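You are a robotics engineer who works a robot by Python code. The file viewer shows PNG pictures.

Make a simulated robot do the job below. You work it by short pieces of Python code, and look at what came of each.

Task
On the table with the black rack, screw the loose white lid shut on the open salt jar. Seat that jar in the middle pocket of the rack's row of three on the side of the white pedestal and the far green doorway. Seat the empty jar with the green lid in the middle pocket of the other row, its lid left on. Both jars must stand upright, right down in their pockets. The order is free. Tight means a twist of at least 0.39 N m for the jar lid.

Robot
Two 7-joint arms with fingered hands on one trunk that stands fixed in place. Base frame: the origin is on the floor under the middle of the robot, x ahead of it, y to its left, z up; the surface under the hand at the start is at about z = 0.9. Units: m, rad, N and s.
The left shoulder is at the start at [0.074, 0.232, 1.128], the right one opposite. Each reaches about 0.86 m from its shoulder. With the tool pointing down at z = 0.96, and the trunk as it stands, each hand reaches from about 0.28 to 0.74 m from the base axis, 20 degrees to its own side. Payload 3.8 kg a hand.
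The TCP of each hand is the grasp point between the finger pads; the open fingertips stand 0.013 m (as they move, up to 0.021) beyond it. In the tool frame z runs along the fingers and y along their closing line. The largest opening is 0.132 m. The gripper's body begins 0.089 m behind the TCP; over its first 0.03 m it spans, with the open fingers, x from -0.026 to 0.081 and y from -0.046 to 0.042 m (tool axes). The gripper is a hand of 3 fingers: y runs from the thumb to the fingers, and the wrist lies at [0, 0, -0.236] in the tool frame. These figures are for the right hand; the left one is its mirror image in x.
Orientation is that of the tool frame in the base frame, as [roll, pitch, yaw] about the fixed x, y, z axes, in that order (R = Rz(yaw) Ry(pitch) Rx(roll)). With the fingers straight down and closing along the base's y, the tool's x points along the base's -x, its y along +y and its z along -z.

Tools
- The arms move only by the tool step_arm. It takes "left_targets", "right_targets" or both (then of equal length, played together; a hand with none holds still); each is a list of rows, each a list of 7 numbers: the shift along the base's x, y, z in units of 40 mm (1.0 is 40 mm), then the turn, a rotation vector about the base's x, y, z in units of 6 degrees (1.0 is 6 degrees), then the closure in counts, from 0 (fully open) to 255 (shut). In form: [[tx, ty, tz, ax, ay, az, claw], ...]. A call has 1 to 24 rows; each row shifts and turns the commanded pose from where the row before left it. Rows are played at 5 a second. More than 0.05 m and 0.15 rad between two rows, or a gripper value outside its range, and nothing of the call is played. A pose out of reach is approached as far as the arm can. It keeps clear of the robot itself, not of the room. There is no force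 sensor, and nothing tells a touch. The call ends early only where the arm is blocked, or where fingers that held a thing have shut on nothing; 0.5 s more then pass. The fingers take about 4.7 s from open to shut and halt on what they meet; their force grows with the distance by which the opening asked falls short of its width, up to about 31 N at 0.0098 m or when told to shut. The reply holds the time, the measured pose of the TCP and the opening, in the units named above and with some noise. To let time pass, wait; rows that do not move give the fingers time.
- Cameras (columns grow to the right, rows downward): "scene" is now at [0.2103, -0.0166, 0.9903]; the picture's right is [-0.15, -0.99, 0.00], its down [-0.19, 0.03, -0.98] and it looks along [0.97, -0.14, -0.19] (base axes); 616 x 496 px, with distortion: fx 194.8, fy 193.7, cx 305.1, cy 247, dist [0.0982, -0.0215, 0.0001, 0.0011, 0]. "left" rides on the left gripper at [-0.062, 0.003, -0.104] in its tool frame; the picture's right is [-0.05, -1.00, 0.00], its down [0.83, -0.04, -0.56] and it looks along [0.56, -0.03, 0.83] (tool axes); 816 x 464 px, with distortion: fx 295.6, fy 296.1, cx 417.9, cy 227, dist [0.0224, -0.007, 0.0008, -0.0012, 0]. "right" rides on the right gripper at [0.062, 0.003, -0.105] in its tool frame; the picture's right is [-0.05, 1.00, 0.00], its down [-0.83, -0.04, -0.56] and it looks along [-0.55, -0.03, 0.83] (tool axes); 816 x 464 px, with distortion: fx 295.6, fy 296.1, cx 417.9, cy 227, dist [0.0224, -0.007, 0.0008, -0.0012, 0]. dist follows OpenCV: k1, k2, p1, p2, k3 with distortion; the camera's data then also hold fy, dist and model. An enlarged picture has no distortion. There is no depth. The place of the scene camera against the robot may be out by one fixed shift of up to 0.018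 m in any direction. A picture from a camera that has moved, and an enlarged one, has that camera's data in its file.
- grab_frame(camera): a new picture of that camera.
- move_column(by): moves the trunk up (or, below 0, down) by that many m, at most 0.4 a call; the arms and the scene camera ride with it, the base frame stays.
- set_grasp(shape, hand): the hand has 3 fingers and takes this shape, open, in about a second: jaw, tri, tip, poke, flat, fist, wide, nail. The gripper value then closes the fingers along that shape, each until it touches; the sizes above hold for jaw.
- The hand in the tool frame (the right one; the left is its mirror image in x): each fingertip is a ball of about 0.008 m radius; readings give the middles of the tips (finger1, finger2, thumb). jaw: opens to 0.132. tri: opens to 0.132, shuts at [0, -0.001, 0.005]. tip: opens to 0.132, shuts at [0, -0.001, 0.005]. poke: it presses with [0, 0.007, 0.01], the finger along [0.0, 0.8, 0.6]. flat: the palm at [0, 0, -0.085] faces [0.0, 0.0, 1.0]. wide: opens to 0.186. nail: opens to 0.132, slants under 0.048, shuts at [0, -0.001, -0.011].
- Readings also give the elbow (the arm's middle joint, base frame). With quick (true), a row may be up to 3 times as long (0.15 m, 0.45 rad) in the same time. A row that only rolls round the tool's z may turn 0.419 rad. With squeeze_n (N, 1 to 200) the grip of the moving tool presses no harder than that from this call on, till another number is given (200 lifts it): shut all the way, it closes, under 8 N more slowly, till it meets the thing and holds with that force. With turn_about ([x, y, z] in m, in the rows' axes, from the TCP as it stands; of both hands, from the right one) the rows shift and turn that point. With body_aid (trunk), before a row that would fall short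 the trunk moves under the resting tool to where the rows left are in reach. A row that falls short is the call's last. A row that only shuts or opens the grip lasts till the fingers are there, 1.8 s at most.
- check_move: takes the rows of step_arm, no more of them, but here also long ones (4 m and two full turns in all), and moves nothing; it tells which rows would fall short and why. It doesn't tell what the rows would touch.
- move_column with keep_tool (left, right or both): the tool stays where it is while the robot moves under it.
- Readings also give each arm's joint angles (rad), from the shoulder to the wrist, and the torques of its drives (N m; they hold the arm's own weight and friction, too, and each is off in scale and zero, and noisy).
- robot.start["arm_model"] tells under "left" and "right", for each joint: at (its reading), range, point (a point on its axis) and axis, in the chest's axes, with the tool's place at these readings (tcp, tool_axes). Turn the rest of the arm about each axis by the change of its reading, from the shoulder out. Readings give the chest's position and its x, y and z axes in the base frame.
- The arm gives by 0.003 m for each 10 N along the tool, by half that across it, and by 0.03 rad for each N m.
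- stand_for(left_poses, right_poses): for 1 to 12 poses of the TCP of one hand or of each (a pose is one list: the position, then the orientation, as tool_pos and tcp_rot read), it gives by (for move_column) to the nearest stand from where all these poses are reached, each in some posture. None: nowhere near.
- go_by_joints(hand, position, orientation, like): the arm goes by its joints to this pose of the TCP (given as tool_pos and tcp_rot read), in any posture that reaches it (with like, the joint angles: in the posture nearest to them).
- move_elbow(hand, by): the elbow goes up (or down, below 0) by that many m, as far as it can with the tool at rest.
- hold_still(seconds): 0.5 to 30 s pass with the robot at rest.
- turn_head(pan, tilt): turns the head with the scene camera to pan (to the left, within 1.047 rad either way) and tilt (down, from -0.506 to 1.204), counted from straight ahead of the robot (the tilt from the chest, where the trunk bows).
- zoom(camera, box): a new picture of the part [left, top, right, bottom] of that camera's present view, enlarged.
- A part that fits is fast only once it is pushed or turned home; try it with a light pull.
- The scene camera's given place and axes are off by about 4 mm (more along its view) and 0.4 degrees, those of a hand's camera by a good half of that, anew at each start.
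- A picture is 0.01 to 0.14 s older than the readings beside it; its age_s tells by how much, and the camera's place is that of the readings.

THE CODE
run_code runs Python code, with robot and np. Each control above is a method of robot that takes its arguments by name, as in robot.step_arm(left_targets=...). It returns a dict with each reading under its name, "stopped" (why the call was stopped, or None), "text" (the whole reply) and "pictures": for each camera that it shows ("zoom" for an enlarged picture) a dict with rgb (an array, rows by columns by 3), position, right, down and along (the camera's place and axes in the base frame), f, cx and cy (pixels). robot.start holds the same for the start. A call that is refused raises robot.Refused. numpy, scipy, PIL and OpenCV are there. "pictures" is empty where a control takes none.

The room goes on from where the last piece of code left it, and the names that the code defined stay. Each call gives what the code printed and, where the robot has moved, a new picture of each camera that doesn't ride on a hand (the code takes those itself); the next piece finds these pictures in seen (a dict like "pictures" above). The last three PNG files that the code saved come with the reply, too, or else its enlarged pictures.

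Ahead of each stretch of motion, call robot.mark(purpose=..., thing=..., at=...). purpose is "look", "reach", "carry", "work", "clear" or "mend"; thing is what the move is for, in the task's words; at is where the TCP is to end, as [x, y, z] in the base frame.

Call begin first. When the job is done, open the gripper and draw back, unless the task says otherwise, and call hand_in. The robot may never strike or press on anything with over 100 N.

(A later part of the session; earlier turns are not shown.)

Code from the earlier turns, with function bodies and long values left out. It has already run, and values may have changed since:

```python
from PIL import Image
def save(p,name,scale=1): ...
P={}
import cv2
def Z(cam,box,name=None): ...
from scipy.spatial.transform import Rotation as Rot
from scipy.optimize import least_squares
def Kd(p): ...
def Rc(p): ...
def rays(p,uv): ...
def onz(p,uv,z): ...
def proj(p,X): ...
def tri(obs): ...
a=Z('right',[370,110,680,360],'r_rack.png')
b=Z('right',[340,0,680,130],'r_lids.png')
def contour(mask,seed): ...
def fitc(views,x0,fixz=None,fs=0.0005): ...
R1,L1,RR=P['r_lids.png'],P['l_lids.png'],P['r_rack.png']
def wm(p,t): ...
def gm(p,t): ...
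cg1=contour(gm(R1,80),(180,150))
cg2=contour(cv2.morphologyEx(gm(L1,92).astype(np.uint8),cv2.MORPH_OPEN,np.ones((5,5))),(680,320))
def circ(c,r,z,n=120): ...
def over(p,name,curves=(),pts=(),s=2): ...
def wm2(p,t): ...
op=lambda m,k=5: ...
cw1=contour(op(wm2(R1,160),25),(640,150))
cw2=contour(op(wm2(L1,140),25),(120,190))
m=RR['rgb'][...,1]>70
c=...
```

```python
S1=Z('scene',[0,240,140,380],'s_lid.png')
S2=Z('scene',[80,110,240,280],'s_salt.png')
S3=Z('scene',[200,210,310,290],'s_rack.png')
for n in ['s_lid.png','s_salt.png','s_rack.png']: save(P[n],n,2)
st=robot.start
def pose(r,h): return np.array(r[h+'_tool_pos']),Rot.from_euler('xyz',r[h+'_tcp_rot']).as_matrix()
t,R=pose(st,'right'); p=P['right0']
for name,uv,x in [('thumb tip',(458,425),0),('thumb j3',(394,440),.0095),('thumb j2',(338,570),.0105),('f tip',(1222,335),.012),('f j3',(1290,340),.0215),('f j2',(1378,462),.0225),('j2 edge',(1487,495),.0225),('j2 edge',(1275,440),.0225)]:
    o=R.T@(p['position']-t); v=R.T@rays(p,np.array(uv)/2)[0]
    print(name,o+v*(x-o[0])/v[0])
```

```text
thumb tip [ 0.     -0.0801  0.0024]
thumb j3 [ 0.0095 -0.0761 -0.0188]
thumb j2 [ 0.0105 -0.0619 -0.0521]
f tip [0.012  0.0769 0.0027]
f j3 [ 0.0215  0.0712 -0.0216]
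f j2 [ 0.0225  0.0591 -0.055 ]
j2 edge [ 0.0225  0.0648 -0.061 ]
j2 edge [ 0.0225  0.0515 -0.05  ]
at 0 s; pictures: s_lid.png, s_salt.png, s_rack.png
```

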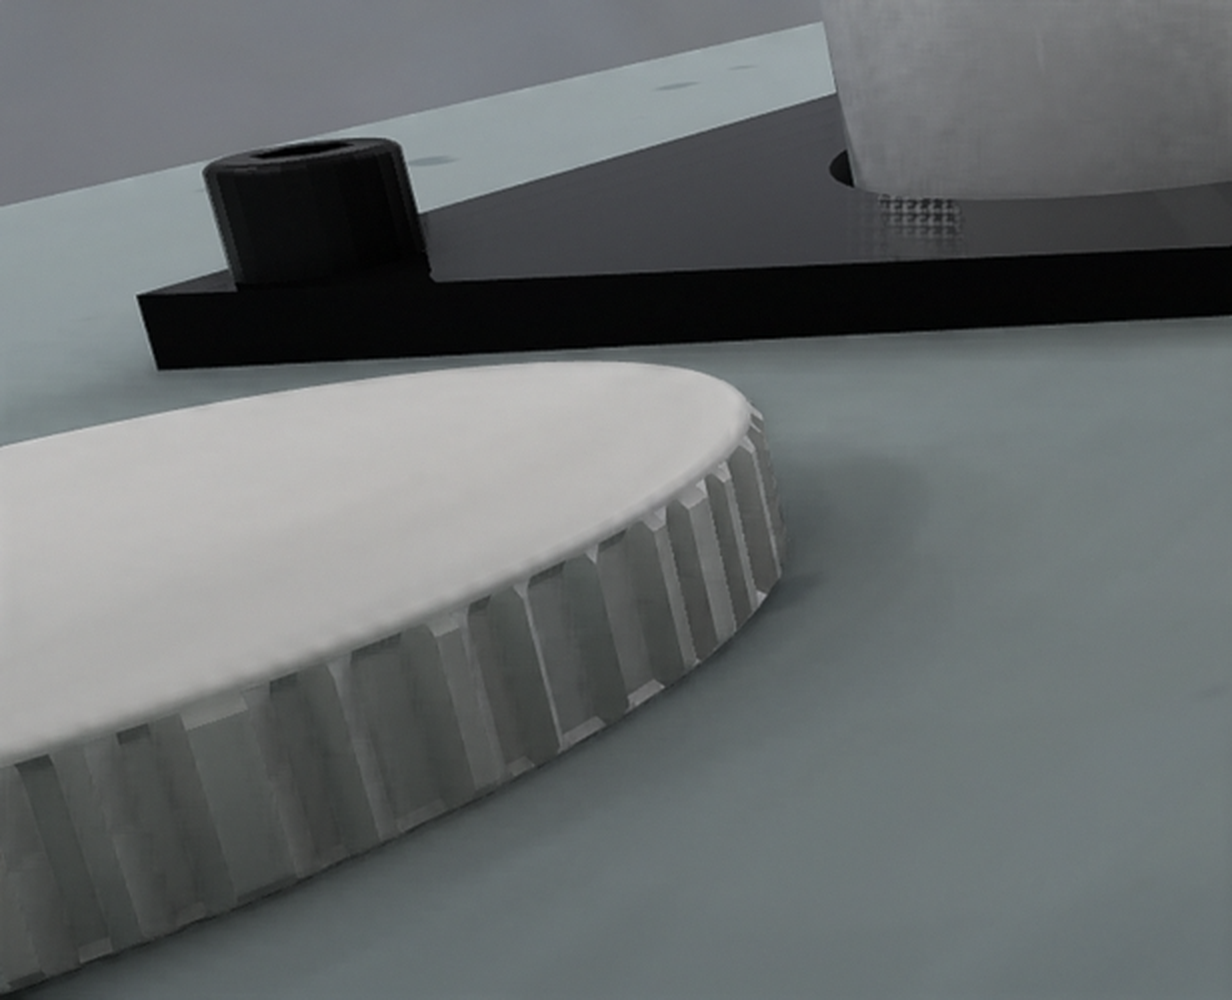

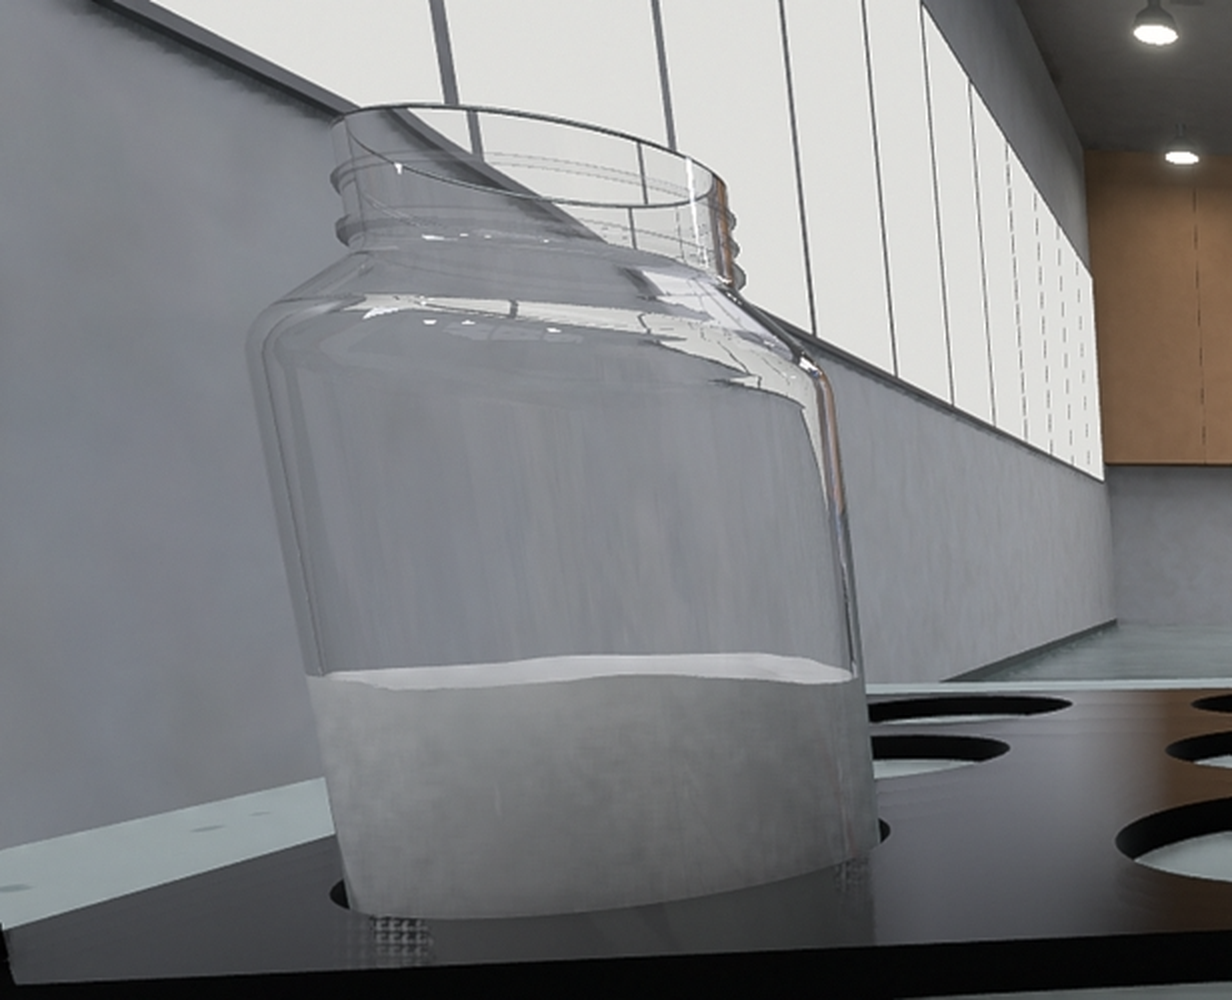

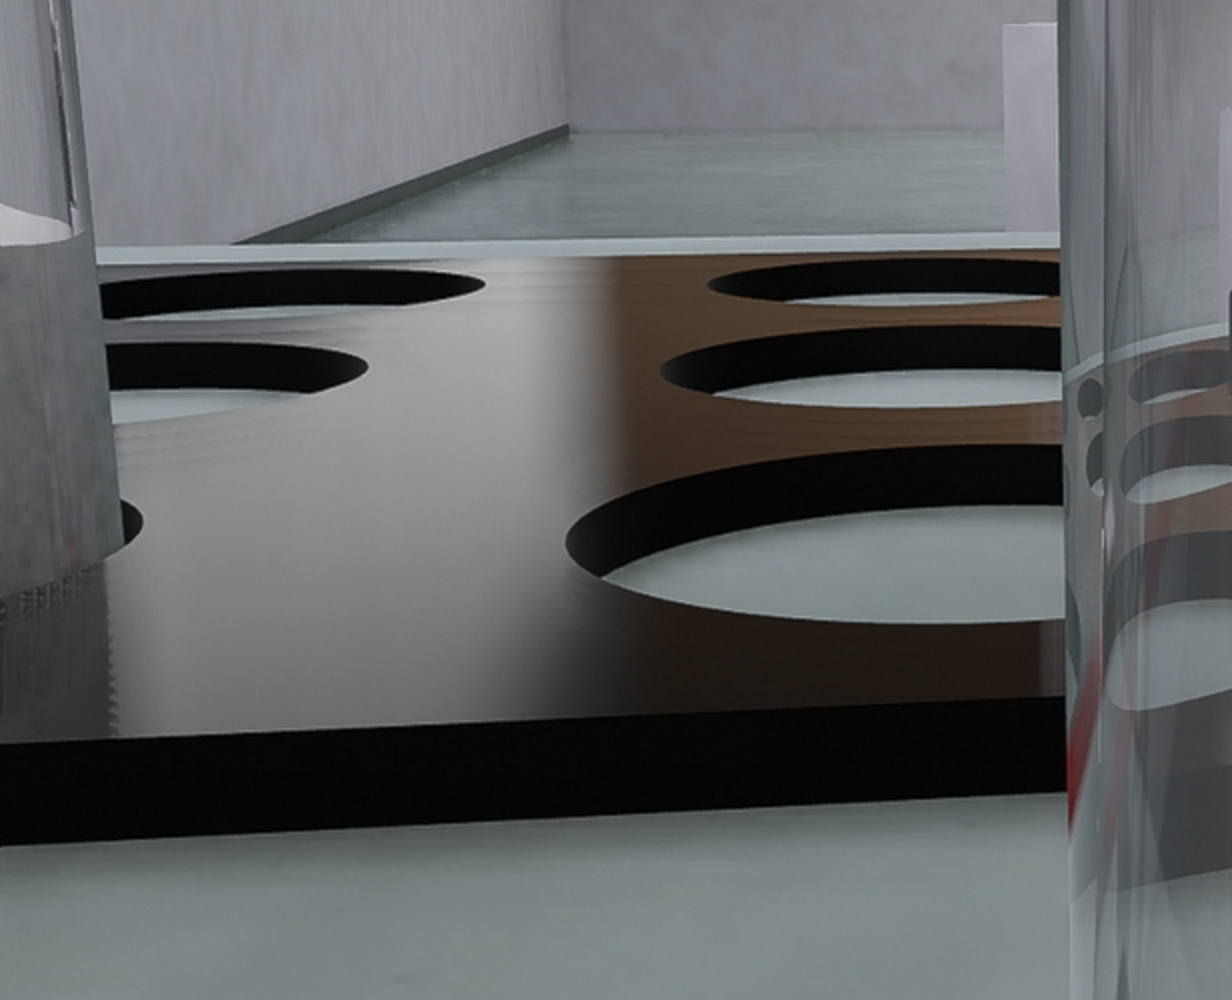

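```python
h2=lambda L:(np.array(L,float)+.5)/2-.5
# parameters: name -> (value, prior sigma)
PR=dict(zt=(.9,.004),th=(.01,.005),px=(.654,.05),py=(-.034,.05),dx=(.147,.02),dy=(.168,.02),yaw=(0,.03),pr=(.053,.01),
 wx=(.338,.05),wy=(.133,.05),wr=(.0375,.01),wh=(.016,.01),wR=(.04,.01),gx=(.321,.05),gy=(-.084,.05),gr=(.038,.01),gR=(.04,.01),gz=(1.055,.05),
 sx=(.507,.05),sy=(.133,.05),sr=(.035,.01),sz=(1.05,.05),sR=(.05,.01),gB=(.05,.01))
for c,s,a in (('scene',.010,.005),('left',.002,.003),('right',.002,.003)):
    for i in range(3): PR[c+'t%d'%i]=(0,s); PR[c+'r%d'%i]=(0,a)
def cor(p,c,q):
    R=Rc(p); dt=np.array([q[c+'t%d'%i] for i in range(3)]); dR=Rot.from_rotvec([q[c+'r%d'%i] for i in range(3)]).as_matrix()
    R2=dR@R; o=dict(p); o['position']=p['position']+R.T@dt; o['right'],o['down'],o['along']=R2; return o
def pocket(q,i,j):
    c,s=np.cos(q['yaw']),np.sin(q['yaw']); a,b=i*q['dx'],j*q['dy']
    return np.array([q['px']+c*a-s*b,q['py']+s*a+c*b])
def cres(p,uv,c,r,z):
    uv=np.array(uv,float)
    g=lambda u:np.linalg.norm(onz(p,u,z)[:,:2]-c,axis=1)**2-r*r
    g0=g(uv); return g0/np.hypot((g(uv+[.05,0])-g0)/.05,(g(uv+[0,.05])-g0)/.05)
def sres(p,uv,c,r):
    v=rays(p,uv)[:,:2]; v/=np.linalg.norm(v,axis=1)[:,None]; d=np.array(c)-p['position'][:2]
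    return (np.abs(v[:,0]*d[1]-v[:,1]*d[0])-r)/np.linalg.norm(d)*p['f']
OBS=[]
def add(c,p,uv,fn,kind='c',n=14,sig=.7):
    uv=np.array(uv,float)
    if len(uv)>n: uv=uv[np.linspace(0,len(uv)-1,n+1).astype(int)[:-1]]
    OBS.append((c,p,uv,fn,kind,sig))
top=lambda i,j:(lambda q:(pocket(q,i,j),q['pr'],q['zt']+q['th']))
bot=lambda i,j:(lambda q:(pocket(q,i,j),q['pr'],q['zt']))
wl=lambda q:((q['wx'],q['wy']),q['wr'],q['zt']+q['wh'])
add('right',R1,cw1,wl,sig=1.2); add('left',L1,cw2,wl,sig=1.2)
add('right',R1,cg1,lambda q:((q['gx'],q['gy']),q['gR'],q['gz']-.002)); add('left',L1,cg2,lambda q:((q['gx'],q['gy']),q['gr'],q['gz']))
def addpocket(cam,p,c,i,j,q0,n=8):
    pc=pocket(q0,i,j); X=onz(p,c,q0['zt']+.005)[:,:2]-pc; d=pc-p['position'][:2]; d/=np.linalg.norm(d)
    cs=X@d/np.linalg.norm(X,axis=1)
    add(cam,p,c[cs<-.45],top(i,j),n=n); add(cam,p,c[cs>.15],bot(i,j),n=n)
q0={k:v[0] for k,v in PR.items()}
m=RR['rgb'][...,1]>62
for s,ij in [((280,140),(-1,0)),((280,280),(0,0)),((278,378),(1,0)),((427,373),(1,1))]:
    addpocket('right',RR,contour(m,s),*ij,q0)
c=contour(m&(np.arange(816)[None,:]<500)&(np.arange(459)[:,None]>228),(440,280)); c=c[((c[:,0]<455))|((c[:,1]>285)&(c[:,0]<495))]
addpocket('right',RR,c,0,1,q0)
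add('scene',S3,h2([(566,542),(600,505),(700,472),(850,450),(1000,444),(603,577),(750,612),(900,623),(1050,619)]),top(-1,0),sig=1)
add('scene',S3,h2([(700,541),(850,513),(1000,504)]),bot(-1,0),sig=1)
add('scene',S3,h2([(660,371),(713,394),(900,407),(1050,400),(800,334),(950,325)]),top(0,0),sig=1)
add('scene',S3,h2([(707,285),(787,301),(930,259),(920,306)]),top(1,0),sig=1)
add('scene',S3,h2([(486,284),(405,304),(330,269),(200,318)]),top(1,1),sig=1)
add('scene',S3,h2([(368,366),(310,393),(200,342),(120,423)]),top(0,1),sig=1)
add('scene',S3,h2([(143,521),(124,546),(120,497)]),top(-1,1),sig=1)
add('scene',S2,h2([(330,895),(351,909),(470,918),(650,903),(800,873),(890,830),(343,878)]),top(-1,1),sig=1)
add('scene',S1,h2([(0,445),(200,406),(400,374),(580,361),(700,373),(745,405),(700,468),(500,570),(250,672),(0,755)]),wl,sig=2.5)
add('scene',S1,h2([(782,577),(735,632),(665,688),(560,752),(400,836),(250,897),(110,955),(10,990)]),lambda q:((q['wx'],q['wy']),q['wR'],q['zt']),sig=2)
add('scene',S2,h2([(333,124),(430,103),(540,114),(640,140),(700,166),(726,190),(640,207),(560,203),(470,185)]),lambda q:((q['sx'],q['sy']),q['sr'],q['sz']),sig=1.5)
add('scene',S2,h2([(250,380),(305,675),(340,860),(838,420),(862,660),(876,810)]),lambda q:((q['sx'],q['sy']),q['sR']),'s',sig=1)
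add('scene',S3,h2([(1058,20),(1060,260),(1066,780)]),lambda q:((q['gx'],q['gy']),q['gB']),'s',sig=2)
add('scene',P['scene0'],h2([(1078,220),(1022,470),(985,660)]),lambda q:((q['gx'],q['gy']),q['gB']),'s',sig=1)
add('left',L1,[(520,147),(600,159),(420,331),(470,364)],lambda q:((q['gx'],q['gy']),q['gB']),'s',sig=2)
def BA(verbose=True):
    keys=list(PR); x0=np.array([PR[k][0] for k in keys],float); sg=np.array([PR[k][1] for k in keys])
    def parts(x):
        q=dict(zip(keys,x0+x*sg)); out=[]
        for c,p,uv,fn,kind,sig in OBS:
            pc=cor(p,c,q)
            if kind=='c': out.append(cres(pc,uv,*fn(q))/sig)
            elif kind=='s': out.append(sres(pc,uv,*fn(q))/sig)
            else: out.append((proj(pc,fn(q))-uv).ravel()/sig)
        return out
    s=least_squares(lambda x:np.concatenate(parts(x)+[x]),np.zeros(len(keys)),loss='soft_l1',f_scale=2,diff_step=None)
    q=dict(zip(keys,x0+s.x*sg)); sd=np.sqrt(np.diag(np.linalg.inv(s.jac.T@s.jac)))*sg
    if verbose:
        print('; '.join('%s %.4f(%.4f)'%(k,q[k],e) for k,e in zip(keys,sd)))
        print([round(float(np.sqrt(np.mean(r**2))),1) for r in parts(s.x)])
    return q
Q=BA()
print([pocket(Q,i,j) for i,j in((-1,1),(0,0),(0,1))])
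```

```text
zt 0.9010(0.0031); th 0.0099(0.0002); px 0.6502(0.0032); py -0.0375(0.0018); dx 0.1443(0.0012); dy 0.1650(0.0014); yaw -0.0033(0.0026); pr 0.0544(0.0005); wx 0.3378(0.0018); wy 0.1308(0.0018); wr 0.0376(0.0003); wh 0.0152(0.0003); wR 0.0387(0.0006); gx 0.3206(0.0018); gy -0.0837(0.0018); gr 0.0378(0.0003); gR 0.0390(0.0005); gz 1.0599(0.0026); sx 0.3619(0.0645); sy 0.0560(0.0322); sr 0.0674(0.0257); sz 1.0045(0.0196); sR 0.0266(0.0111); gB 0.0520(0.0005); scenet0 0.0047(0.0017); scener0 0.0013(0.0006); scenet1 0.0131(0.0028); scener1 0.0040(0.0026); scenet2 0.0006(0.0020); scener2 -0.0012(0.0010); leftt0 0.0004(0.0018); leftr0 0.0023(0.0023); leftt1 0.0023(0.0019); leftr1 -0.0027(0.0028); leftt2 -0.0029(0.0021); leftr2 0.0010(0.0024); rightt0 0.0007(0.0018); rightr0 -0.0022(0.0017); rightt1 -0.0012(0.0017); rightr1 0.0055(0.0018); rightt2 0.0036(0.0022); rightr2 -0.0017(0.0022)
[0.5, 0.4, 1.0, 0.5, 0.4, 0.4, 0.3, 0.5, 0.4, 0.3, 0.5, 0.4, 0.4, 0.3, 0.3, 0.9, 0.5, 0.5, 0.6, 0.4, 0.2, 0.4, 0.5, 0.3, 10.6, 0.1, 0.1, 0.3, 0.6]
[array([0.5065, 0.1279]), array([ 0.6502, -0.0375]), array([0.6508, 0.1275])]
at 0 s; pictures: none, as the robot has not moved
```

```python
PR['sx']=(.5065,.002); PR['sy']=(.128,.01); PR['sz']=(1.056,.01);PR['sR']=(.052,.002)
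Q=BA()
AM=st['arm_model']
def chest(r):
    A=np.array(r['chest axes']).T; u,s,vt=np.linalg.svd(A); return np.array(r['chest position']),u@vt
def fk(h,qj,ch=None,full=False):
    m=AM[h]; cp,cR=ch or chest(st)
    R=np.eye(3);t=np.zeros(3);pts=[];ax=[]
    for i in range(7):
        a=np.array(m['axis'][i]);a=a/np.linalg.norm(a);p=np.array(m['point'][i])
        pts.append(cp+cR@(R@p+t)); ax.append(cR@R@a)
        Ri=Rot.from_rotvec(a*(qj[i]-m['at'][i])).as_matrix()
        t=R@(p-Ri@p)+t;R=R@Ri
    pos=cp+cR@(R@np.array(m['tcp'])+t); Rt=cR@R@np.array(m['tool_axes']).T
    return (pos,Rt,np.array(pts),np.array(ax)) if full else (pos,Rt)
def ik(h,pos,R,q0,w=.002,ch=None):
    rg=np.array(AM[h]['range']); q0=np.clip(q0,rg[:,0]+1e-4,rg[:,1]-1e-4)
    def f(q):
        p,Rt=fk(h,q,ch); return np.r_[p-pos,.2*Rot.from_matrix(Rt@R.T).as_rotvec(),w*(q-q0)]
    s=least_squares(f,q0,bounds=(rg[:,0],rg[:,1])); return s.x,np.linalg.norm(s.fun[:6])
def Rdown(yaw): return Rot.from_euler('z',yaw,degrees=True).as_matrix()@np.diag([-1,1,-1.])
def Rside(h,yaw,pitch):
    y,p=np.radians([yaw,pitch]); z=np.array([np.cos(y)*np.cos(p),np.sin(y)*np.cos(p),-np.sin(p)]); up=np.array([np.cos(y)*np.sin(p),np.sin(y)*np.sin(p),np.cos(p)])
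    x=up if h=='right' else -up
    return np.c_[x,np.cross(z,x),z]
for h in('left','right'):
    o=fk(h,st[h+'_joint angles'],full=True); print(h,o[0],'\n',o[2],'\n',o[3])
# surroundings
print('belt left',[onz(P['left0'],h2([(484,0),(592,600)]),z) for z in(.9,)],onz(P['right0'],h2([(1597,0),(1385,400)]),.9))
print('table',onz(P['left0'],h2([(615,254),(1465,296),(1495,298)]),.9),onz(P['right0'],h2([(690,762),(668,764),(420,0),(378,0)]),.9))
print('post',onz(P['left0'],h2([(706,398)]),0.02),'pedestal',onz(P['right0'],h2([(302,348),(490,558)]),.75))
```

```text
zt 0.9003(0.0030); th 0.0100(0.0002); px 0.6506(0.0032); py -0.0377(0.0018); dx 0.1445(0.0012); dy 0.1652(0.0013); yaw -0.0033(0.0026); pr 0.0545(0.0005); wx 0.3377(0.0018); wy 0.1309(0.0017); wr 0.0376(0.0003); wh 0.0153(0.0003); wR 0.0388(0.0006); gx 0.3205(0.0018); gy -0.0839(0.0017); gr 0.0378(0.0003); gR 0.0390(0.0005); gz 1.0595(0.0025); sx 0.5065(0.0020); sy 0.1282(0.0021); sr 0.0331(0.0005); sz 1.0611(0.0026); sR 0.0517(0.0005); gB 0.0521(0.0005); scenet0 0.0049(0.0017); scener0 0.0013(0.0006); scenet1 0.0137(0.0027); scener1 0.0039(0.0026); scenet2 0.0005(0.0019); scener2 -0.0011(0.0010); leftt0 0.0003(0.0017); leftr0 0.0023(0.0023); leftt1 0.0023(0.0019); leftr1 -0.0026(0.0027); leftt2 -0.0029(0.0021); leftr2 0.0010(0.0024); rightt0 0.0005(0.0017); rightr0 -0.0022(0.0017); rightt1 -0.0013(0.0017); rightr1 0.0055(0.0018); rightt2 0.0036(0.0022); rightr2 -0.0016(0.0021)
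[0.5, 0.4, 1.0, 0.5, 0.3, 0.4, 0.3, 0.5, 0.4, 0.3, 0.5, 0.4, 0.4, 0.3, 0.3, 0.9, 0.5, 0.5, 0.6, 0.4, 0.2, 0.4, 0.5, 0.3, 0.5, 0.1, 0.1, 0.3, 0.6]
left [0.3282 0.1745 1.2265] 
 [[0.0499 0.1735 1.0976]
 [0.0736 0.2313 1.1271]
 [0.1241 0.2956 1.1788]
 [0.2519 0.4237 1.3167]
 [0.2883 0.353  1.3769]
 [0.3282 0.1741 1.4628]
 [0.3282 0.1742 1.4078]] 
 [[-0.1163 -0.9553 -0.2718]
 [-0.6103 -0.1471  0.7784]
 [-0.5218 -0.6647 -0.5347]
 [ 0.7811 -0.1202 -0.6128]
 [-0.1972  0.8836 -0.4246]
 [ 0.9759  0.218   0.0005]
 [-0.     -0.0018  1.    ]]
right [ 0.3618 -0.0857  1.2084] 
 [[ 0.0499 -0.1743  1.0976]
 [ 0.0754 -0.2326  1.1242]
 [ 0.148  -0.274   1.173 ]
 [ 0.322  -0.3451  1.3011]
 [ 0.3503 -0.2685  1.3584]
 [ 0.3621 -0.0858  1.4447]
 [ 0.3621 -0.0858  1.3897]] 
 [[ 0.1159 -0.9554  0.2717]
 [ 0.4707 -0.1881 -0.862 ]
 [ 0.7512 -0.4271  0.5033]
 [-0.6416 -0.2933  0.7087]
 [ 0.0586  0.9026  0.4265]
 [ 0.9979 -0.064  -0.0016]
 [-0.0016  0.0007 -1.    ]]
belt left [array([[ 0.4063,  0.3813,  0.9   ],
       [-0.0934,  0.4082,  0.9   ]])] [[0.2971 0.3438 0.9   ]
 [0.5492 0.3407 0.9   ]]
table [[ 0.266   0.3293  0.9   ]
 [ 0.2667 -0.2949  0.9   ]
 [ 0.2664 -0.3179  0.9   ]] [[ 1.039  -0.3064  0.9   ]
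 [ 1.0417 -0.3352  0.9   ]
 [ 0.2641 -0.3084  0.9   ]
 [ 0.2631 -0.3313  0.9   ]]
post [[-0.3309  0.4672  0.02  ]] pedestal [[ 0.5193 -0.6321  0.75  ]
 [ 0.8136 -0.5535  0.75  ]]
at 0 s; pictures: none, as the robot has not moved
```

```python
from scipy.interpolate import CubicSpline, PchipInterpolator
from scipy.spatial.transform import Slerp
CMD={h:[np.array(st[h+'_tool_pos']),Rdown(0),0.] for h in('left','right')}
last=st
def path(h,wps,n,ease=True):
    """wps: list of (s in 0..1,pos,R,claw); returns n poses"""
    s=[0]+[w[0] for w in wps]; ps=np.array([CMD[h][0]]+[w[1] for w in wps],float)
    Rs=Rot.from_matrix([CMD[h][1]]+[w[2] for w in wps]); cl=[CMD[h][2]]+[w[3] for w in wps]
    u=np.arange(1,n+1)/n
    if ease: u=.4*u+.6*(3*u**2-2*u**3)
    u=np.clip(u,0,1)
    return list(zip(PchipInterpolator(s,ps)(u),Slerp(s,Rs)(u).as_matrix(),np.interp(u,s,cl)))
def torows(h,poses):
    p0,R0,_=CMD[h]; rows=[]
    for p,R,c in poses:
        rows.append([float(v) for v in np.r_[(p-p0)/.04,np.degrees(Rot.from_matrix(R@R0.T).as_rotvec())/6,c]]); p0,R0=p,R
    return rows
def sim(h,poses,every=3):
    q=np.array(last[h+'_joint angles']); ch=chest(last)
    rows=np.array(torows(h,poses)); print(h,'max step',np.linalg.norm(rows[:,:3],axis=1).max()*.04,np.radians(np.linalg.norm(rows[:,3:6],axis=1).max()*6))
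    for i,(p,R,c) in enumerate(poses):
        q,e=ik(h,p,R,q,ch=ch)
        if i%every==every-1 or i==len(poses)-1:
            o=fk(h,q,ch,True); print(i,p.round(3),q.round(2),round(e,4),'el',o[2][3].round(2),'wr',o[2][5].round(2))
def report(r,hs=('left','right')):
    print('t',r['time'],'stopped',r['stopped'],'chest',r['chest position'])
    for h in hs:
        p,R=pose(r,h)
        print(h,p,'err mm',((p-CMD[h][0])*1e3).round(1),'rot err deg',np.degrees(Rot.from_matrix(R@CMD[h][1].T).as_rotvec()).round(2),'gap',r[h+'_finger_gap'],'\n  tips',r[h+'_fingertips'],'\n  q',r[h+'_joint angles'],'tau',r[h+'_joint torques'],'el',r[h+'_elbow'])
def go(left=None,right=None,quiet=False,**kw):
    global last
    a={}
    for h,ps in(('left',left),('right',right)):
        if ps is not None: a[h+'_targets']=torows(h,ps)
    r=robot.step_arm(**a,**kw); last=r
    for h,ps in(('left',left),('right',right)):
        if ps is not None: CMD[h]=[np.array(ps[-1][0]),ps[-1][1],float(ps[-1][2])]
    if r['stopped']: print(r['text'])
    if not quiet: report(r,[h for h in('left','right') if h+'_targets' in a])
    return r
def chk(left=None,right=None):
    a={h+'_targets':torows(h,ps) for h,ps in(('left',left),('right',right)) if ps is not None}
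    print(robot.check_move(**a)['text'])
SJ=np.array([Q['sx'],Q['sy']]); LY=-55; RL=Rside('left',LY,8); dL=RL[:,2]
gL=np.r_[SJ,.966]-.008*dL
preL=gL-.085*dL+[0,0,.01]
pl=path('left',[(.5,[.405,.245,1.12],Slerp([0,1],Rot.from_matrix([Rdown(0),RL]))(.56).as_matrix(),0),(1,preL,RL,0)],22)
pr=path('right',[(.3,[.36,-.06,1.18],Rdown(20),20),(1,[.338,.131,1.0],Rdown(80),60)],22)
sim('left',pl); sim('right',pr); chk(pl,pr)
```

```text
left max step 0.016056320262218367 0.11062299056781391
2 [0.343 0.194 1.211] [ 2.56  1.43 -1.17  1.94 -0.84  1.92 -0.36] 0.0 el [0.23 0.46 1.3 ] wr [0.31 0.21 1.44]
5 [0.366 0.221 1.183] [ 2.46  1.66 -1.13  2.11 -0.96  1.71 -0.61] 0.0 el [0.19 0.5  1.26] wr [0.3  0.27 1.4 ]
8 [0.39  0.24  1.147] [ 2.34  1.96 -1.19  2.29 -1.05  1.31 -0.95] 0.0 el [0.11 0.54 1.22] wr [0.28 0.33 1.34]
11 [0.412 0.245 1.106] [ 2.26  2.19 -1.43  2.42 -1.1   0.84 -1.34] 0.0 el [0.04 0.55 1.19] wr [0.28 0.37 1.25]
14 [0.43  0.238 1.063] [ 2.26  2.24 -1.79  2.45 -1.02  0.45 -1.82] 0.0 el [0.03 0.55 1.18] wr [0.29 0.39 1.17]
17 [0.444 0.224 1.024] [ 2.7   2.26 -2.48  2.38 -0.74  0.29 -2.48] 0.0 el [0.05 0.55 1.13] wr [0.3  0.4  1.09]
20 [0.452 0.208 0.995] [ 2.68  2.18 -2.57  2.37 -0.32  0.22 -3.  ] 0.0269 el [0.06 0.55 1.14] wr [0.3  0.39 1.07]
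21 [0.454 0.204 0.989] [ 2.68  2.18 -2.57  2.38 -0.33  0.21 -3.  ] 0.0357 el [0.06 0.55 1.14] wr [0.3  0.39 1.07]
right max step 0.02282528334718391 0.08823119863575507
2 [ 0.361 -0.081  1.203] [ 2.44  0.97 -1.02  1.71  2.23 -2.   -0.15] 0.0 el [ 0.33 -0.34  1.3 ] wr [ 0.36 -0.08  1.44]
5 [ 0.361 -0.069  1.19 ] [ 2.4   0.94 -1.    1.73  2.21 -1.99 -0.26] 0.0 el [ 0.33 -0.33  1.29] wr [ 0.36 -0.07  1.43]
8 [ 0.359 -0.049  1.168] [ 2.36  0.88 -0.98  1.77  2.16 -1.96 -0.42] 0.0 el [ 0.35 -0.32  1.28] wr [ 0.36 -0.05  1.4 ]
11 [ 0.355 -0.013  1.133] [ 2.3   0.77 -0.97  1.8   2.09 -1.91 -0.61] 0.0 el [ 0.36 -0.29  1.26] wr [ 0.36 -0.01  1.37]
14 [0.35  0.034 1.089] [ 2.25  0.63 -1.    1.79  1.99 -1.84 -0.79] 0.0 el [ 0.38 -0.25  1.23] wr [0.35 0.03 1.33]
17 [0.344 0.083 1.044] [ 2.21  0.48 -1.06  1.75  1.88 -1.78 -0.96] 0.0 el [ 0.39 -0.2   1.21] wr [0.34 0.08 1.28]
20 [0.339 0.122 1.008] [ 2.18  0.36 -1.11  1.68  1.79 -1.74 -1.1 ] 0.0 el [ 0.39 -0.17  1.19] wr [0.34 0.12 1.24]
21 [0.338 0.131 1.   ] [ 2.18  0.33 -1.12  1.66  1.78 -1.72 -1.14] 0.0 el [ 0.39 -0.16  1.18] wr [0.34 0.13 1.24]
left hand would fall short: row 20, 21, 22 (row 20: joint 3, 7 at its end (1 is at the shoulder); short by 0.013 m and 0.052 rad; another posture of the arm reaches the last pose; with body_aid the robot looks for a place from which the rows are in reach)
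left fingertips at the last pose, as now bent (base frame): [[0.518, 0.241, 1.001], [0.516, 0.244, 0.977], [0.394, 0.158, 0.989]]
right fingertips at the last pose, as now bent (base frame): [[0.264, 0.132, 0.995], [0.268, 0.156, 0.995], [0.412, 0.118, 0.996]]
at 0 s; pictures: scene
```

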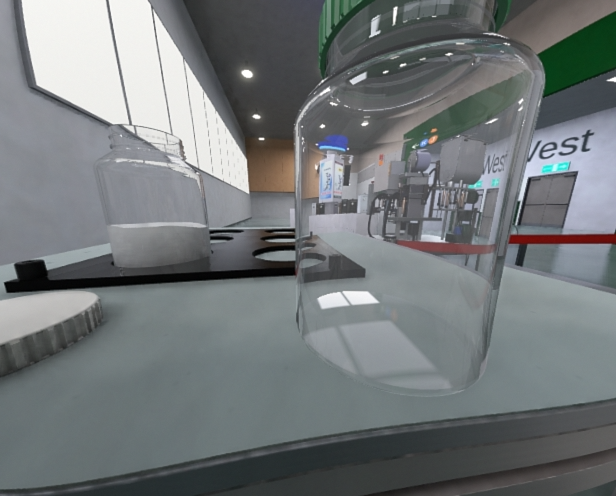

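```python
rng=np.random.default_rng(0)
def sols(h,pos,R,n=40):
    rg=np.array(AM[h]['range']); out=[]
    for k in range(n):
        q,e=ik(h,pos,R,rng.uniform(rg[:,0],rg[:,1]),w=1e-4)
        if e<1e-3:
            el=fk(h,q,None,True)[2][3]; out.append((el[2],q,el,np.minimum(q-rg[:,0],rg[:,1]-q).min()))
    out.sort(key=lambda o:-o[3])
    for o in out[:6]: print('   ',o[1].round(2),'el',o[2].round(2),'margin %.2f'%o[3])
for y in(-55,-40,-25):
    R=Rside('left',y,8); print('left hold',y); sols('left',np.r_[SJ,.966],R)
for y in(-45,-30):
    R=Rside('left',y,8); print('left place',y); sols('left',np.r_[pocket(Q,0,0),.966],R)
for y in(55,35):
    R=Rside('right',y,8); print('right hold',y); sols('right',np.r_[SJ,.966],R)
```

```text
left hold -55
    [ 0.51  0.8   0.01  2.19 -1.71  0.73 -2.02] el [0.14 0.46 0.87] margin 0.32
    [ 0.51  0.92 -0.06  2.19 -1.67  0.6  -1.99] el [0.14 0.48 0.9 ] margin 0.32
    [ 0.52  0.99 -0.11  2.19 -1.65  0.53 -1.98] el [0.15 0.49 0.91] margin 0.32
    [ 0.55  0.42  0.23  2.2  -1.82  1.12 -2.11] el [0.15 0.36 0.81] margin 0.32
    [ 0.56  0.39  0.24  2.2   1.31 -1.16  1.02] el [0.15 0.35 0.8 ] margin 0.32
    [ 0.58  1.21 -0.29  2.2   1.58 -0.28  1.19] el [0.16 0.53 0.97] margin 0.31
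left hold -40
    [ 0.47  0.78 -0.09  2.38  0.75 -0.69  1.72] el [0.13 0.45 0.86] margin 0.14
    [ 0.47  0.4   0.1   2.38  0.88 -0.99  1.35] el [0.12 0.36 0.8 ] margin 0.14
    [ 0.47  0.36  0.12  2.38  0.88 -1.02  1.32] el [0.12 0.35 0.8 ] margin 0.14
    [ 0.47  0.36  0.13  2.38  0.88 -1.02  1.31] el [0.12 0.34 0.79] margin 0.14
    [ 0.48  0.31  0.15  2.38  0.89 -1.06  1.28] el [0.12 0.33 0.79] margin 0.14
    [ 0.49  0.26  0.18  2.38 -2.25  1.1  -1.9 ] el [0.12 0.31 0.79] margin 0.14
left hold -25
    [ 0.45  0.32 -0.07  2.49  0.33 -1.02  1.66] el [0.11 0.33 0.79] margin 0.02
    [ 0.45  0.35 -0.08  2.49  0.32 -1.01  1.7 ] el [0.11 0.34 0.79] margin 0.02
    [ 0.45 -0.    0.08  2.49  0.42 -1.14  1.3 ] el [0.1  0.23 0.77] margin 0.02
    [ 0.45 -0.02  0.09  2.49 -2.72  1.15 -1.86] el [0.1  0.22 0.77] margin 0.02
    [ 0.46  0.42 -0.11  2.49  0.29 -0.99  1.78] el [0.11 0.36 0.8 ] margin 0.02
    [ 0.45  0.39 -0.09  2.49 -2.84  1.   -1.4 ] el [0.11 0.35 0.79] margin 0.02
left place -45
    [ 1.06  0.48 -0.45  1.76  0.63 -0.62  1.7 ] el [0.29 0.32 0.88] margin 0.75
    [ 0.98  0.27 -0.24  1.75  0.67 -0.77  1.4 ] el [0.27 0.27 0.85] margin 0.67
    [ 2.01  0.91 -1.9   1.78 -0.62 -0.6  -2.29] el [0.37 0.36 1.16] margin 0.67
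    [ 0.95  0.02 -0.01  1.75  0.65 -0.94  1.12] el [0.25 0.2  0.83] margin 0.43
    [ 0.97  0.23 -0.2   1.75 -2.47  0.8  -1.8 ] el [0.27 0.26 0.84] margin 0.40
    [ 1.    0.35 -0.31  1.76 -2.47  0.72 -1.65] el [0.28 0.29 0.86] margin 0.39
left place -30
    [ 1.02  0.34 -0.47  1.84  0.07 -0.82  2.06] el [0.28 0.28 0.86] margin 0.67
    [ 0.98  0.25 -0.39  1.84  0.09 -0.83  1.93] el [0.27 0.26 0.84] margin 0.66
    [ 0.95  0.18 -0.32  1.84  0.11 -0.84  1.81] el [0.26 0.24 0.84] margin 0.58
    [ 0.95  0.16 -0.32  1.84  0.12 -0.84  1.79] el [0.25 0.24 0.83] margin 0.57
    [ 1.16  0.55 -0.71  1.85 -0.01 -0.81  2.45] el [0.31 0.33 0.91] margin 0.55
    [ 1.16  0.56 -0.71  1.85 -0.01 -0.81  2.45] el [0.31 0.33 0.91] margin 0.55
right hold 55
    [ 0.82  0.11 -0.42  2.07  0.49 -0.93  1.47] el [ 0.21 -0.23  0.81] margin 0.44
    [ 0.86  0.21 -0.49  2.07  0.47 -0.88  1.6 ] el [ 0.23 -0.25  0.82] margin 0.44
    [ 1.15  0.59 -0.86  2.09  0.21 -0.69  2.31] el [ 0.31 -0.34  0.91] margin 0.42
    [ 1.2   0.64 -0.92  2.09  0.16 -0.68  2.43] el [ 0.32 -0.35  0.92] margin 0.42
    [ 0.78  0.02 -0.36  2.07  0.5  -0.98  1.36] el [ 0.2  -0.21  0.8 ] margin 0.42
    [ 1.25  0.67 -0.97  2.09  0.11 -0.67  2.52] el [ 0.33 -0.35  0.94] margin 0.42
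right hold 35
    [ 0.8   0.02 -0.63  2.12 -0.2  -1.03  1.93] el [ 0.2 -0.2  0.8] margin 0.40
    [ 0.77 -0.01 -0.61  2.11 -0.2  -1.02  1.88] el [ 0.19 -0.19  0.8 ] margin 0.39
    [ 1.21  0.44 -1.01  2.13 -0.23 -1.17  2.64] el [ 0.32 -0.29  0.9 ] margin 0.36
    [ 1.22  0.44 -1.02  2.13 -0.23 -1.18  2.65] el [ 0.32 -0.29  0.9 ] margin 0.35
    [ 0.7  -0.12 -0.55  2.11 -0.18 -0.99  1.72] el [ 0.16 -0.16  0.8 ] margin 0.28
    [ 0.7  -0.13 -0.55  2.11 -0.17 -0.99  1.71] el [ 0.16 -0.16  0.8 ] margin 0.28
at 0 s; pictures: none, as the robot has not moved
```

```python
def sols2(h,pos,R,n=120):
    rg=np.array(AM[h]['range']); out={}
    for k in range(n):
        q,e=ik(h,pos,R,rng.uniform(rg[:,0],rg[:,1]),w=1e-4)
        if e<1e-3:
            el=fk(h,q,None,True)[2][3]
            if el[2]>.9: out[(q[5]>0,round(el[2]/.04))]=(q,el,np.minimum(q-rg[:,0],rg[:,1]-q).min())
    for k in sorted(out): o=out[k]; print('   ',o[0].round(2),'el',o[1].round(2),'margin %.2f'%o[2])
for y in(-70,-55,-40):
    R=Rside('left',y,8); print('left hold',y); sols2('left',np.r_[SJ,.966],R,70)
for y in(-60,-45):
    R=Rside('left',y,8); print('left place',y); sols2('left',np.r_[pocket(Q,0,0),.966],R,70)
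```

```text
left hold -70
    [ 0.64  1.06 -0.19  1.98  2.13 -0.7   0.59] el [0.18 0.5  0.94] margin 0.54
    [ 0.66  1.1  -0.22  1.98  2.18 -0.66  0.55] el [0.18 0.51 0.95] margin 0.54
    [ 0.74  1.27 -0.42  1.98  2.49 -0.52  0.31] el [0.19 0.53 1.  ] margin 0.37
    [ 0.84  1.38 -0.6   1.99  2.78 -0.46  0.07] el [0.19 0.53 1.03] margin 0.08
    [ 1.22  1.53 -1.13  2.   -2.85 -0.45 -0.52] el [0.21 0.53 1.1 ] margin 0.01
    [ 1.61  1.56 -1.6   2.01 -2.52 -0.52 -0.82] el [0.23 0.52 1.14] margin 0.34
    [-1.01  2.36  0.89  1.86 -2.17 -0.72 -1.02] el [0.24 0.48 1.19] margin 0.15
    [-0.7   2.55  0.44  1.87 -1.88 -0.96 -1.18] el [0.27 0.43 1.24] margin 0.02
    [ 0.65  1.09 -0.22  1.98 -0.97  0.67 -2.59] el [0.18 0.51 0.95] margin 0.41
    [ 0.94  1.44 -0.75  1.99 -0.13  0.43  3.  ] el [0.2  0.53 1.06] margin 0.00
    [ 1.02  1.48 -0.86  2.    0.01  0.43  2.88] el [0.2  0.53 1.07] margin 0.12
    [ 1.5   1.56 -1.47  2.01  0.54  0.49  2.4 ] el [0.22 0.52 1.13] margin 0.50
    [-1.15  2.32  1.07  1.85  0.86  0.67  2.19] el [0.23 0.49 1.18] margin 0.00
    [ 2.    1.52 -2.1   2.    0.89  0.63  2.1 ] el [0.25 0.5  1.18] margin 0.46
    [-0.79  2.47  0.59  1.87  1.16  0.86  2.01] el [0.26 0.45 1.22] margin 0.10
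left hold -55
    [ 0.6   1.25 -0.34  2.2   1.6  -0.23  1.18] el [0.16 0.53 0.99] margin 0.31
    [ 0.77  1.44 -0.62  2.21  2.86 -0.02  0.01] el [0.18 0.54 1.05] margin 0.00
    [ 1.02  1.55 -0.94  2.22 -1.64 -0.15 -1.72] el [0.19 0.54 1.09] margin 0.29
    [ 1.1   1.57 -1.04  2.22 -1.62 -0.19 -1.73] el [0.2  0.54 1.1 ] margin 0.29
    [ 1.6   1.61 -1.64  2.23 -1.56 -0.37 -1.75] el [0.22 0.53 1.15] margin 0.28
    [-1.15  2.26  1.07  2.09 -1.59 -0.51 -1.61] el [0.22 0.5  1.18] margin 0.00
    [-0.61  2.55  0.36  2.11 -1.4  -0.91 -1.57] el [0.26 0.43 1.25] margin 0.02
    [ 0.58  1.21 -0.29  2.2  -1.57  0.29 -1.96] el [0.16 0.53 0.97] margin 0.31
    [ 0.61  1.27 -0.36  2.2  -1.53  0.21 -1.96] el [0.16 0.53 0.99] margin 0.31
    [ 0.77  1.44 -0.61  2.21 -0.41  0.02 -3.  ] el [0.18 0.54 1.05] margin 0.00
    [ 1.01  1.55 -0.93  2.22  1.5   0.15  1.43] el [0.19 0.54 1.09] margin 0.29
    [ 1.16  1.58 -1.11  2.23  1.54  0.22  1.4 ] el [0.2  0.54 1.11] margin 0.29
    [ 1.89  1.59 -1.98  2.23  1.6   0.47  1.4 ] el [0.23 0.52 1.17] margin 0.28
    [-0.77  2.4   0.6   2.1   1.67  0.72  1.54] el [0.24 0.47 1.22] margin 0.17
left hold -40
    [ 0.51  1.01 -0.22  2.38  0.55 -0.54  2.07] el [0.14 0.5  0.92] margin 0.13
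    [ 0.55  1.14 -0.32  2.38  0.36 -0.48  2.33] el [0.15 0.52 0.95] margin 0.13
    [ 0.61  1.24 -0.43  2.38  0.16 -0.44  2.59] el [0.16 0.53 0.98] margin 0.13
    [ 0.75  1.38 -0.63  2.39 -0.16 -0.45  3.  ] el [0.18 0.54 1.03] margin 0.00
    [ 0.93  1.48 -0.85  2.4  -0.39 -0.48 -3.  ] el [0.19 0.54 1.06] margin 0.00
    [ 1.45  1.57 -1.48  2.41 -0.69 -0.61 -2.61] el [0.22 0.53 1.13] margin 0.10
    [ 1.97  1.52 -2.1   2.41 -0.85 -0.75 -2.37] el [0.25 0.5  1.18] margin 0.11
    [-1.12  2.3   1.04  2.27 -0.85 -0.71 -2.28] el [0.23 0.49 1.18] margin 0.03
    [-0.66  2.52  0.48  2.3  -0.9  -0.97 -2.  ] el [0.26 0.43 1.25] margin 0.04
    [ 0.57  1.18 -0.36  2.38 -2.86  0.46 -0.72] el [0.16 0.52 0.96] margin 0.01
    [ 0.83  1.43 -0.73  2.4   2.86  0.46  0.01] el [0.18 0.54 1.05] margin 0.00
    [ 1.01  1.5  -0.96  2.41  2.68  0.5   0.24] el [0.2  0.54 1.08] margin 0.11
    [ 1.32  1.56 -1.33  2.41  2.5   0.58  0.46] el [0.21 0.53 1.11] margin 0.10
    [-1.14  2.29  1.06  2.27  2.29  0.7   0.85] el [0.23 0.49 1.18] margin 0.01
    [-1.02  2.32  0.92  2.28  2.28  0.75  0.91] el [0.23 0.49 1.19] margin 0.14
    [-0.72  2.47  0.57  2.29  2.25  0.91  1.09] el [0.25 0.45 1.23] margin 0.10
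left place -60
    [ 1.19  0.67 -0.6   1.58  1.46 -0.47  1.1 ] el [0.32 0.36 0.93] margin 0.93
    [ 1.43  0.89 -1.05  1.59  1.87 -0.13  0.99] el [0.34 0.4  1.02] margin 0.92
    [ 1.52  0.93 -1.19  1.6   2.52 -0.05  0.42] el [0.35 0.4  1.04] margin 0.35
    [ 1.7   0.97 -1.47  1.6  -1.8  -0.16 -1.41] el [0.36 0.39 1.09] margin 0.91
    [ 1.87  0.96 -1.73  1.6  -1.59 -0.31 -1.49] el [0.37 0.38 1.13] margin 0.84
    [ 2.34 -0.31  2.53  1.58 -0.35 -1.66 -0.55] el [0.32 0.02 1.15] margin 0.03
    [ 2.18  0.85 -2.21  1.59 -1.38 -0.62 -1.43] el [0.38 0.33 1.19] margin 0.36
    [ 2.36  0.66 -2.56  1.58 -1.21 -0.88 -1.32] el [0.38 0.27 1.23] margin 0.00
    [ 1.17  0.65 -0.56  1.58 -1.7   0.5  -2.06] el [0.32 0.36 0.93] margin 0.93
    [ 1.45  0.9  -1.07  1.59 -1.23  0.12 -2.19] el [0.34 0.4  1.02] margin 0.81
    [ 1.53  0.93 -1.21  1.6  -0.34  0.05 -3.  ] el [0.35 0.4  1.04] margin 0.00
    [ 1.64  0.96 -1.37  1.6   1.14  0.1   1.89] el [0.36 0.39 1.07] margin 0.91
    [ 2.3  -0.36  2.44  1.58  2.86  1.68  2.65] el [0.31 0.01 1.13] margin 0.00
    [ 2.36 -0.29  2.57  1.58  2.77  1.65  2.57] el [0.32 0.02 1.15] margin 0.00
    [ 2.14  0.87 -2.14  1.59  1.74  0.57  1.7 ] el [0.38 0.34 1.18] margin 0.42
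left place -45
    [ 1.19  0.69 -0.71  1.77  0.45 -0.49  2.13] el [0.32 0.37 0.93] margin 0.75
    [ 1.23  0.74 -0.79  1.77  0.38 -0.46  2.26] el [0.32 0.37 0.95] margin 0.74
    [ 1.37  0.84 -1.    1.77  0.14 -0.41  2.67] el [0.34 0.39 0.99] margin 0.33
    [ 1.46  0.89 -1.14  1.78 -0.03 -0.41  2.93] el [0.35 0.39 1.02] margin 0.07
    [ 1.65  0.94 -1.4   1.78 -0.31 -0.44 -2.91] el [0.36 0.39 1.07] margin 0.09
    [ 1.8   0.95 -1.61  1.78 -0.47 -0.49 -2.62] el [0.37 0.38 1.11] margin 0.38
    [ 2.16  0.85 -2.11  1.77 -0.68 -0.69 -2.08] el [0.38 0.33 1.19] margin 0.45
    [ 2.43  0.59 -2.57  1.76 -0.68 -0.95 -1.65] el [0.37 0.24 1.25] margin 0.00
    [ 1.11  0.58 -0.57  1.76 -2.57  0.56 -1.26] el [0.3  0.35 0.9 ] margin 0.29
    [ 1.29  0.79 -0.88  1.77 -2.86  0.43 -0.7 ] el [0.33 0.38 0.97] margin 0.00
    [ 1.74  0.95 -1.53  1.78  2.73  0.47  0.42] el [0.36 0.38 1.09] margin 0.13
    [ 2.05  0.9  -1.96  1.78  2.5   0.62  0.91] el [0.38 0.35 1.17] margin 0.36
    [ 2.29  0.76 -2.31  1.77  2.44  0.8   1.25] el [0.38 0.3  1.22] margin 0.25
at 0 s; pictures: none, as the robot has not moved
```

```python
LY=-60; RL=Rside('left',LY,8); dL=RL[:,2]
gL=np.r_[SJ,.966]-.008*dL
preL=gL-.08*dL+[0,0,.015]
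qpre,e=ik('left',preL,RL,np.array([1.8,1.7,-1.85,2.25,1.3,.5,1.65])); print(qpre,e,fk('left',qpre,None,True)[2][3])
qs=np.array(st['left_joint angles'])
n=22;u=np.arange(1,n+1)/n;u=.4*u+.6*(3*u**2-2*u**3)
pl=[(*fk('left',qs+(qpre-qs)*s),0) for s in u]
pl=[(p,Rot.from_matrix(R).as_matrix(),c) for p,R,c in pl]; pl[-1]=(preL,RL,0)
for p,R,c in pl[1::3]: print(p,R[:,2],R[:,0])
sim('left',pl); chk(pl)
```

```text
[ 1.794   1.8903 -1.8801  2.2197  0.7732  0.5335  2.1736] 6.838819304826915e-05 [0.1351 0.5447 1.1868]
[0.3219 0.1671 1.2086] [-0.1062 -0.0688 -0.992 ] [-0.985  -0.1289  0.1144]
[0.3052 0.1477 1.1779] [-0.3382 -0.2545 -0.906 ] [-0.8072 -0.4166  0.4183]
[0.2934 0.1212 1.1615] [-0.5319 -0.5201 -0.6683] [-0.2588 -0.6515  0.7131]
[0.3133 0.1    1.1584] [-0.5115 -0.796  -0.3235] [ 0.5363 -0.5899  0.6036]
[0.3693 0.1033 1.1407] [-0.2323 -0.9713 -0.0507] [ 0.9725 -0.2313 -0.0253]
[0.4283 0.1365 1.0901] [ 0.1393 -0.9901  0.0164] [ 0.7196  0.0898 -0.6885]
[0.4583 0.1811 1.0257] [ 0.4063 -0.911  -0.0704] [ 0.1861  0.158  -0.9697]
left max step 0.029872632340410706 0.297449593033245
2 [0.317 0.162 1.198] [ 2.56  1.35 -1.28  1.86 -0.61  1.88 -0.02] 0.0 el [0.25 0.44 1.3 ] wr [0.36 0.19 1.43]
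5 [0.299 0.139 1.17 ] [ 2.46  1.43 -1.39  1.92 -0.41  1.68  0.29] 0.0 el [0.25 0.46 1.28] wr [0.4  0.22 1.37]
8 [0.295 0.113 1.16 ] [ 2.35  1.53 -1.53  1.98 -0.15  1.44  0.67] 0.0 el [0.24 0.48 1.25] wr [0.43 0.26 1.29]
11 [0.329 0.098 1.156] [ 2.25  1.63 -1.69  2.05  0.13  1.19  1.09] 0.0 el [0.21 0.51 1.23] wr [0.43 0.3  1.21]
14 [0.391 0.111 1.127] [ 2.15  1.72 -1.85  2.11  0.39  0.94  1.49] 0.0 el [0.19 0.52 1.21] wr [0.42 0.35 1.13]
17 [0.442 0.152 1.068] [ 2.06  1.81 -1.98  2.17  0.6   0.73  1.85] 0.0 el [0.16 0.54 1.2 ] wr [0.38 0.38 1.07]
20 [0.462 0.194 1.008] [ 2.    1.87 -2.07  2.21  0.75  0.57  2.11] 0.0 el [0.14 0.54 1.19] wr [0.35 0.4  1.03]
21 [0.463 0.204 0.993] [ 1.99  1.89 -2.08  2.21  0.77  0.54  2.16] 0.0 el [0.14 0.54 1.19] wr [0.35 0.41 1.03]
every row is in reach
left fingertips at the last pose, as now bent (base frame): [[0.53, 0.236, 1.005], [0.528, 0.239, 0.981], [0.4, 0.163, 0.993]]
at 0 s; pictures: scene
```

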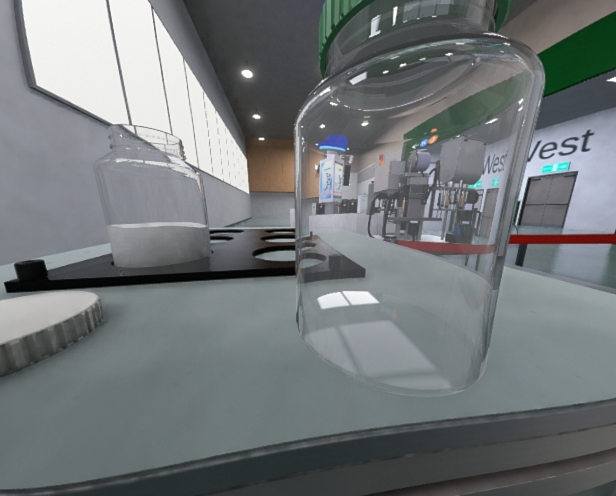

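```python
LY=-55; RL=Rside('left',LY,8); dL=RL[:,2]
gL=np.r_[SJ,.966]-.008*dL
preL=gL-.08*dL+[0,0,.03]
qpre,e=ik('left',preL,RL,np.array([1.8,1.7,-1.85,2.25,-1.6,-.5,-1.65])); print(qpre,e,fk('left',qpre,None,True)[2][3])
pl=[(*fk('left',qs+(qpre-qs)*s),0) for s in u]
pl=[(p,Rot.from_matrix(R).as_matrix(),c) for p,R,c in pl]; pl[-1]=(preL,RL,0)
for p,R,c in pl[1::2]:
    tips=np.array([[.012,.074,.005],[-.012,.074,.005],[0,-.075,.004]])@R.T+p
    print(p,R[:,2],R[:,0],'tip r',np.linalg.norm(tips[:,:2]-SJ,axis=1),tips[:,2].min().round(3))
sim('left',pl); chk(pl)
```

```text
[ 1.7533  1.9528 -1.8035  2.3356 -2.1561 -0.4268 -1.1421] 8.892966897544825e-05 [0.1159 0.5464 1.192 ]
[0.3556 0.1652 1.207 ] [ 0.0417 -0.0791 -0.996 ] [-0.999  -0.0203 -0.0402] tip r [0.1975 0.1784 0.1543] 1.196
[0.3972 0.1563 1.1799] [ 0.121  -0.1816 -0.9759] [-0.9923 -0.0464 -0.1144] tip r [0.1577 0.1408 0.1166] 1.16
[0.4477 0.1535 1.1485] [ 0.2377 -0.2807 -0.9299] [-0.9713 -0.0696 -0.2273] tip r [0.1168 0.1061 0.0748] 1.12
[0.4983 0.1596 1.1161] [ 0.3757 -0.3609 -0.8536] [-0.9242 -0.0779 -0.3738] tip r [0.0982 0.0998 0.0414] 1.081
[0.5386 0.1725 1.0856] [ 0.5078 -0.4241 -0.7498] [-0.8419 -0.0598 -0.5364] tip r [0.1148 0.1243 0.0324] 1.047
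[0.5606 0.1868 1.059 ] [ 0.6089 -0.4843 -0.6283] [-0.7233 -0.0136 -0.6904] tip r [0.1409 0.1508 0.0333] 1.021
[0.5613 0.1974 1.0376] [ 0.6642 -0.5535 -0.5024] [-0.5776  0.0465 -0.815 ] tip r [0.1548 0.1621 0.0223] 1.004
[0.5434 0.2023 1.0221] [ 0.6734 -0.6318 -0.3838] [-0.4218  0.098  -0.9014] tip r [0.1519 0.1555 0.0151] 0.995
[0.5138 0.2027 1.0128] [ 0.6478 -0.7084 -0.2801] [-0.2759  0.1246 -0.9531] tip r [0.1375 0.1379 0.0476] 0.991
[0.4818 0.2011 1.0088] [ 0.6061 -0.7707 -0.1965] [-0.1579  0.1256 -0.9794] tip r [0.1217 0.1199 0.0839] 0.993
[0.4565 0.1995 1.0082] [ 0.568  -0.8112 -0.1392] [-0.0798  0.114  -0.9903] tip r [0.1118 0.1094 0.112 ] 0.996
left max step 0.030678079391783315 0.10848838165646164
2 [0.375 0.16  1.194] [ 2.51  1.35 -1.22  1.87 -0.87  1.82 -0.28] 0.0 el [0.26 0.44 1.29] wr [0.36 0.19 1.43]
5 [0.448 0.154 1.148] [ 2.35  1.43 -1.23  1.94 -1.08  1.52 -0.4 ] 0.0 el [0.25 0.46 1.26] wr [0.39 0.22 1.37]
8 [0.52  0.165 1.1  ] [ 2.15  1.54 -1.27  2.02 -1.31  1.13 -0.56] 0.0 el [0.24 0.49 1.23] wr [0.42 0.26 1.29]
11 [0.561 0.187 1.059] [ 1.95  1.66 -1.33  2.11 -1.55  0.7  -0.73] 0.0 el [0.21 0.52 1.2 ] wr [0.42 0.3  1.21]
14 [0.554 0.201 1.029] [ 1.78  1.77 -1.4   2.2  -1.75  0.27 -0.92] 0.0 el [0.17 0.53 1.19] wr [0.39 0.34 1.13]
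17 [0.514 0.203 1.013] [ 1.76  1.87 -1.62  2.27 -1.99 -0.12 -1.01] 0.0 el [0.14 0.54 1.19] wr [0.36 0.37 1.08]
20 [0.468 0.2   1.008] [ 1.68  1.94 -1.69  2.33 -2.12 -0.37 -1.12] 0.0 el [0.12 0.55 1.19] wr [0.33 0.39 1.05]
21 [0.457 0.2   1.008] [ 1.66  1.95 -1.71  2.34 -2.15 -0.43 -1.14] 0.0 el [0.12 0.55 1.19] wr [0.32 0.39 1.04]
every row is in reach
left fingertips at the last pose, as now bent (base frame): [[0.521, 0.237, 1.02], [0.519, 0.24, 0.996], [0.397, 0.154, 1.008]]
at 0 s; pictures: scene
```

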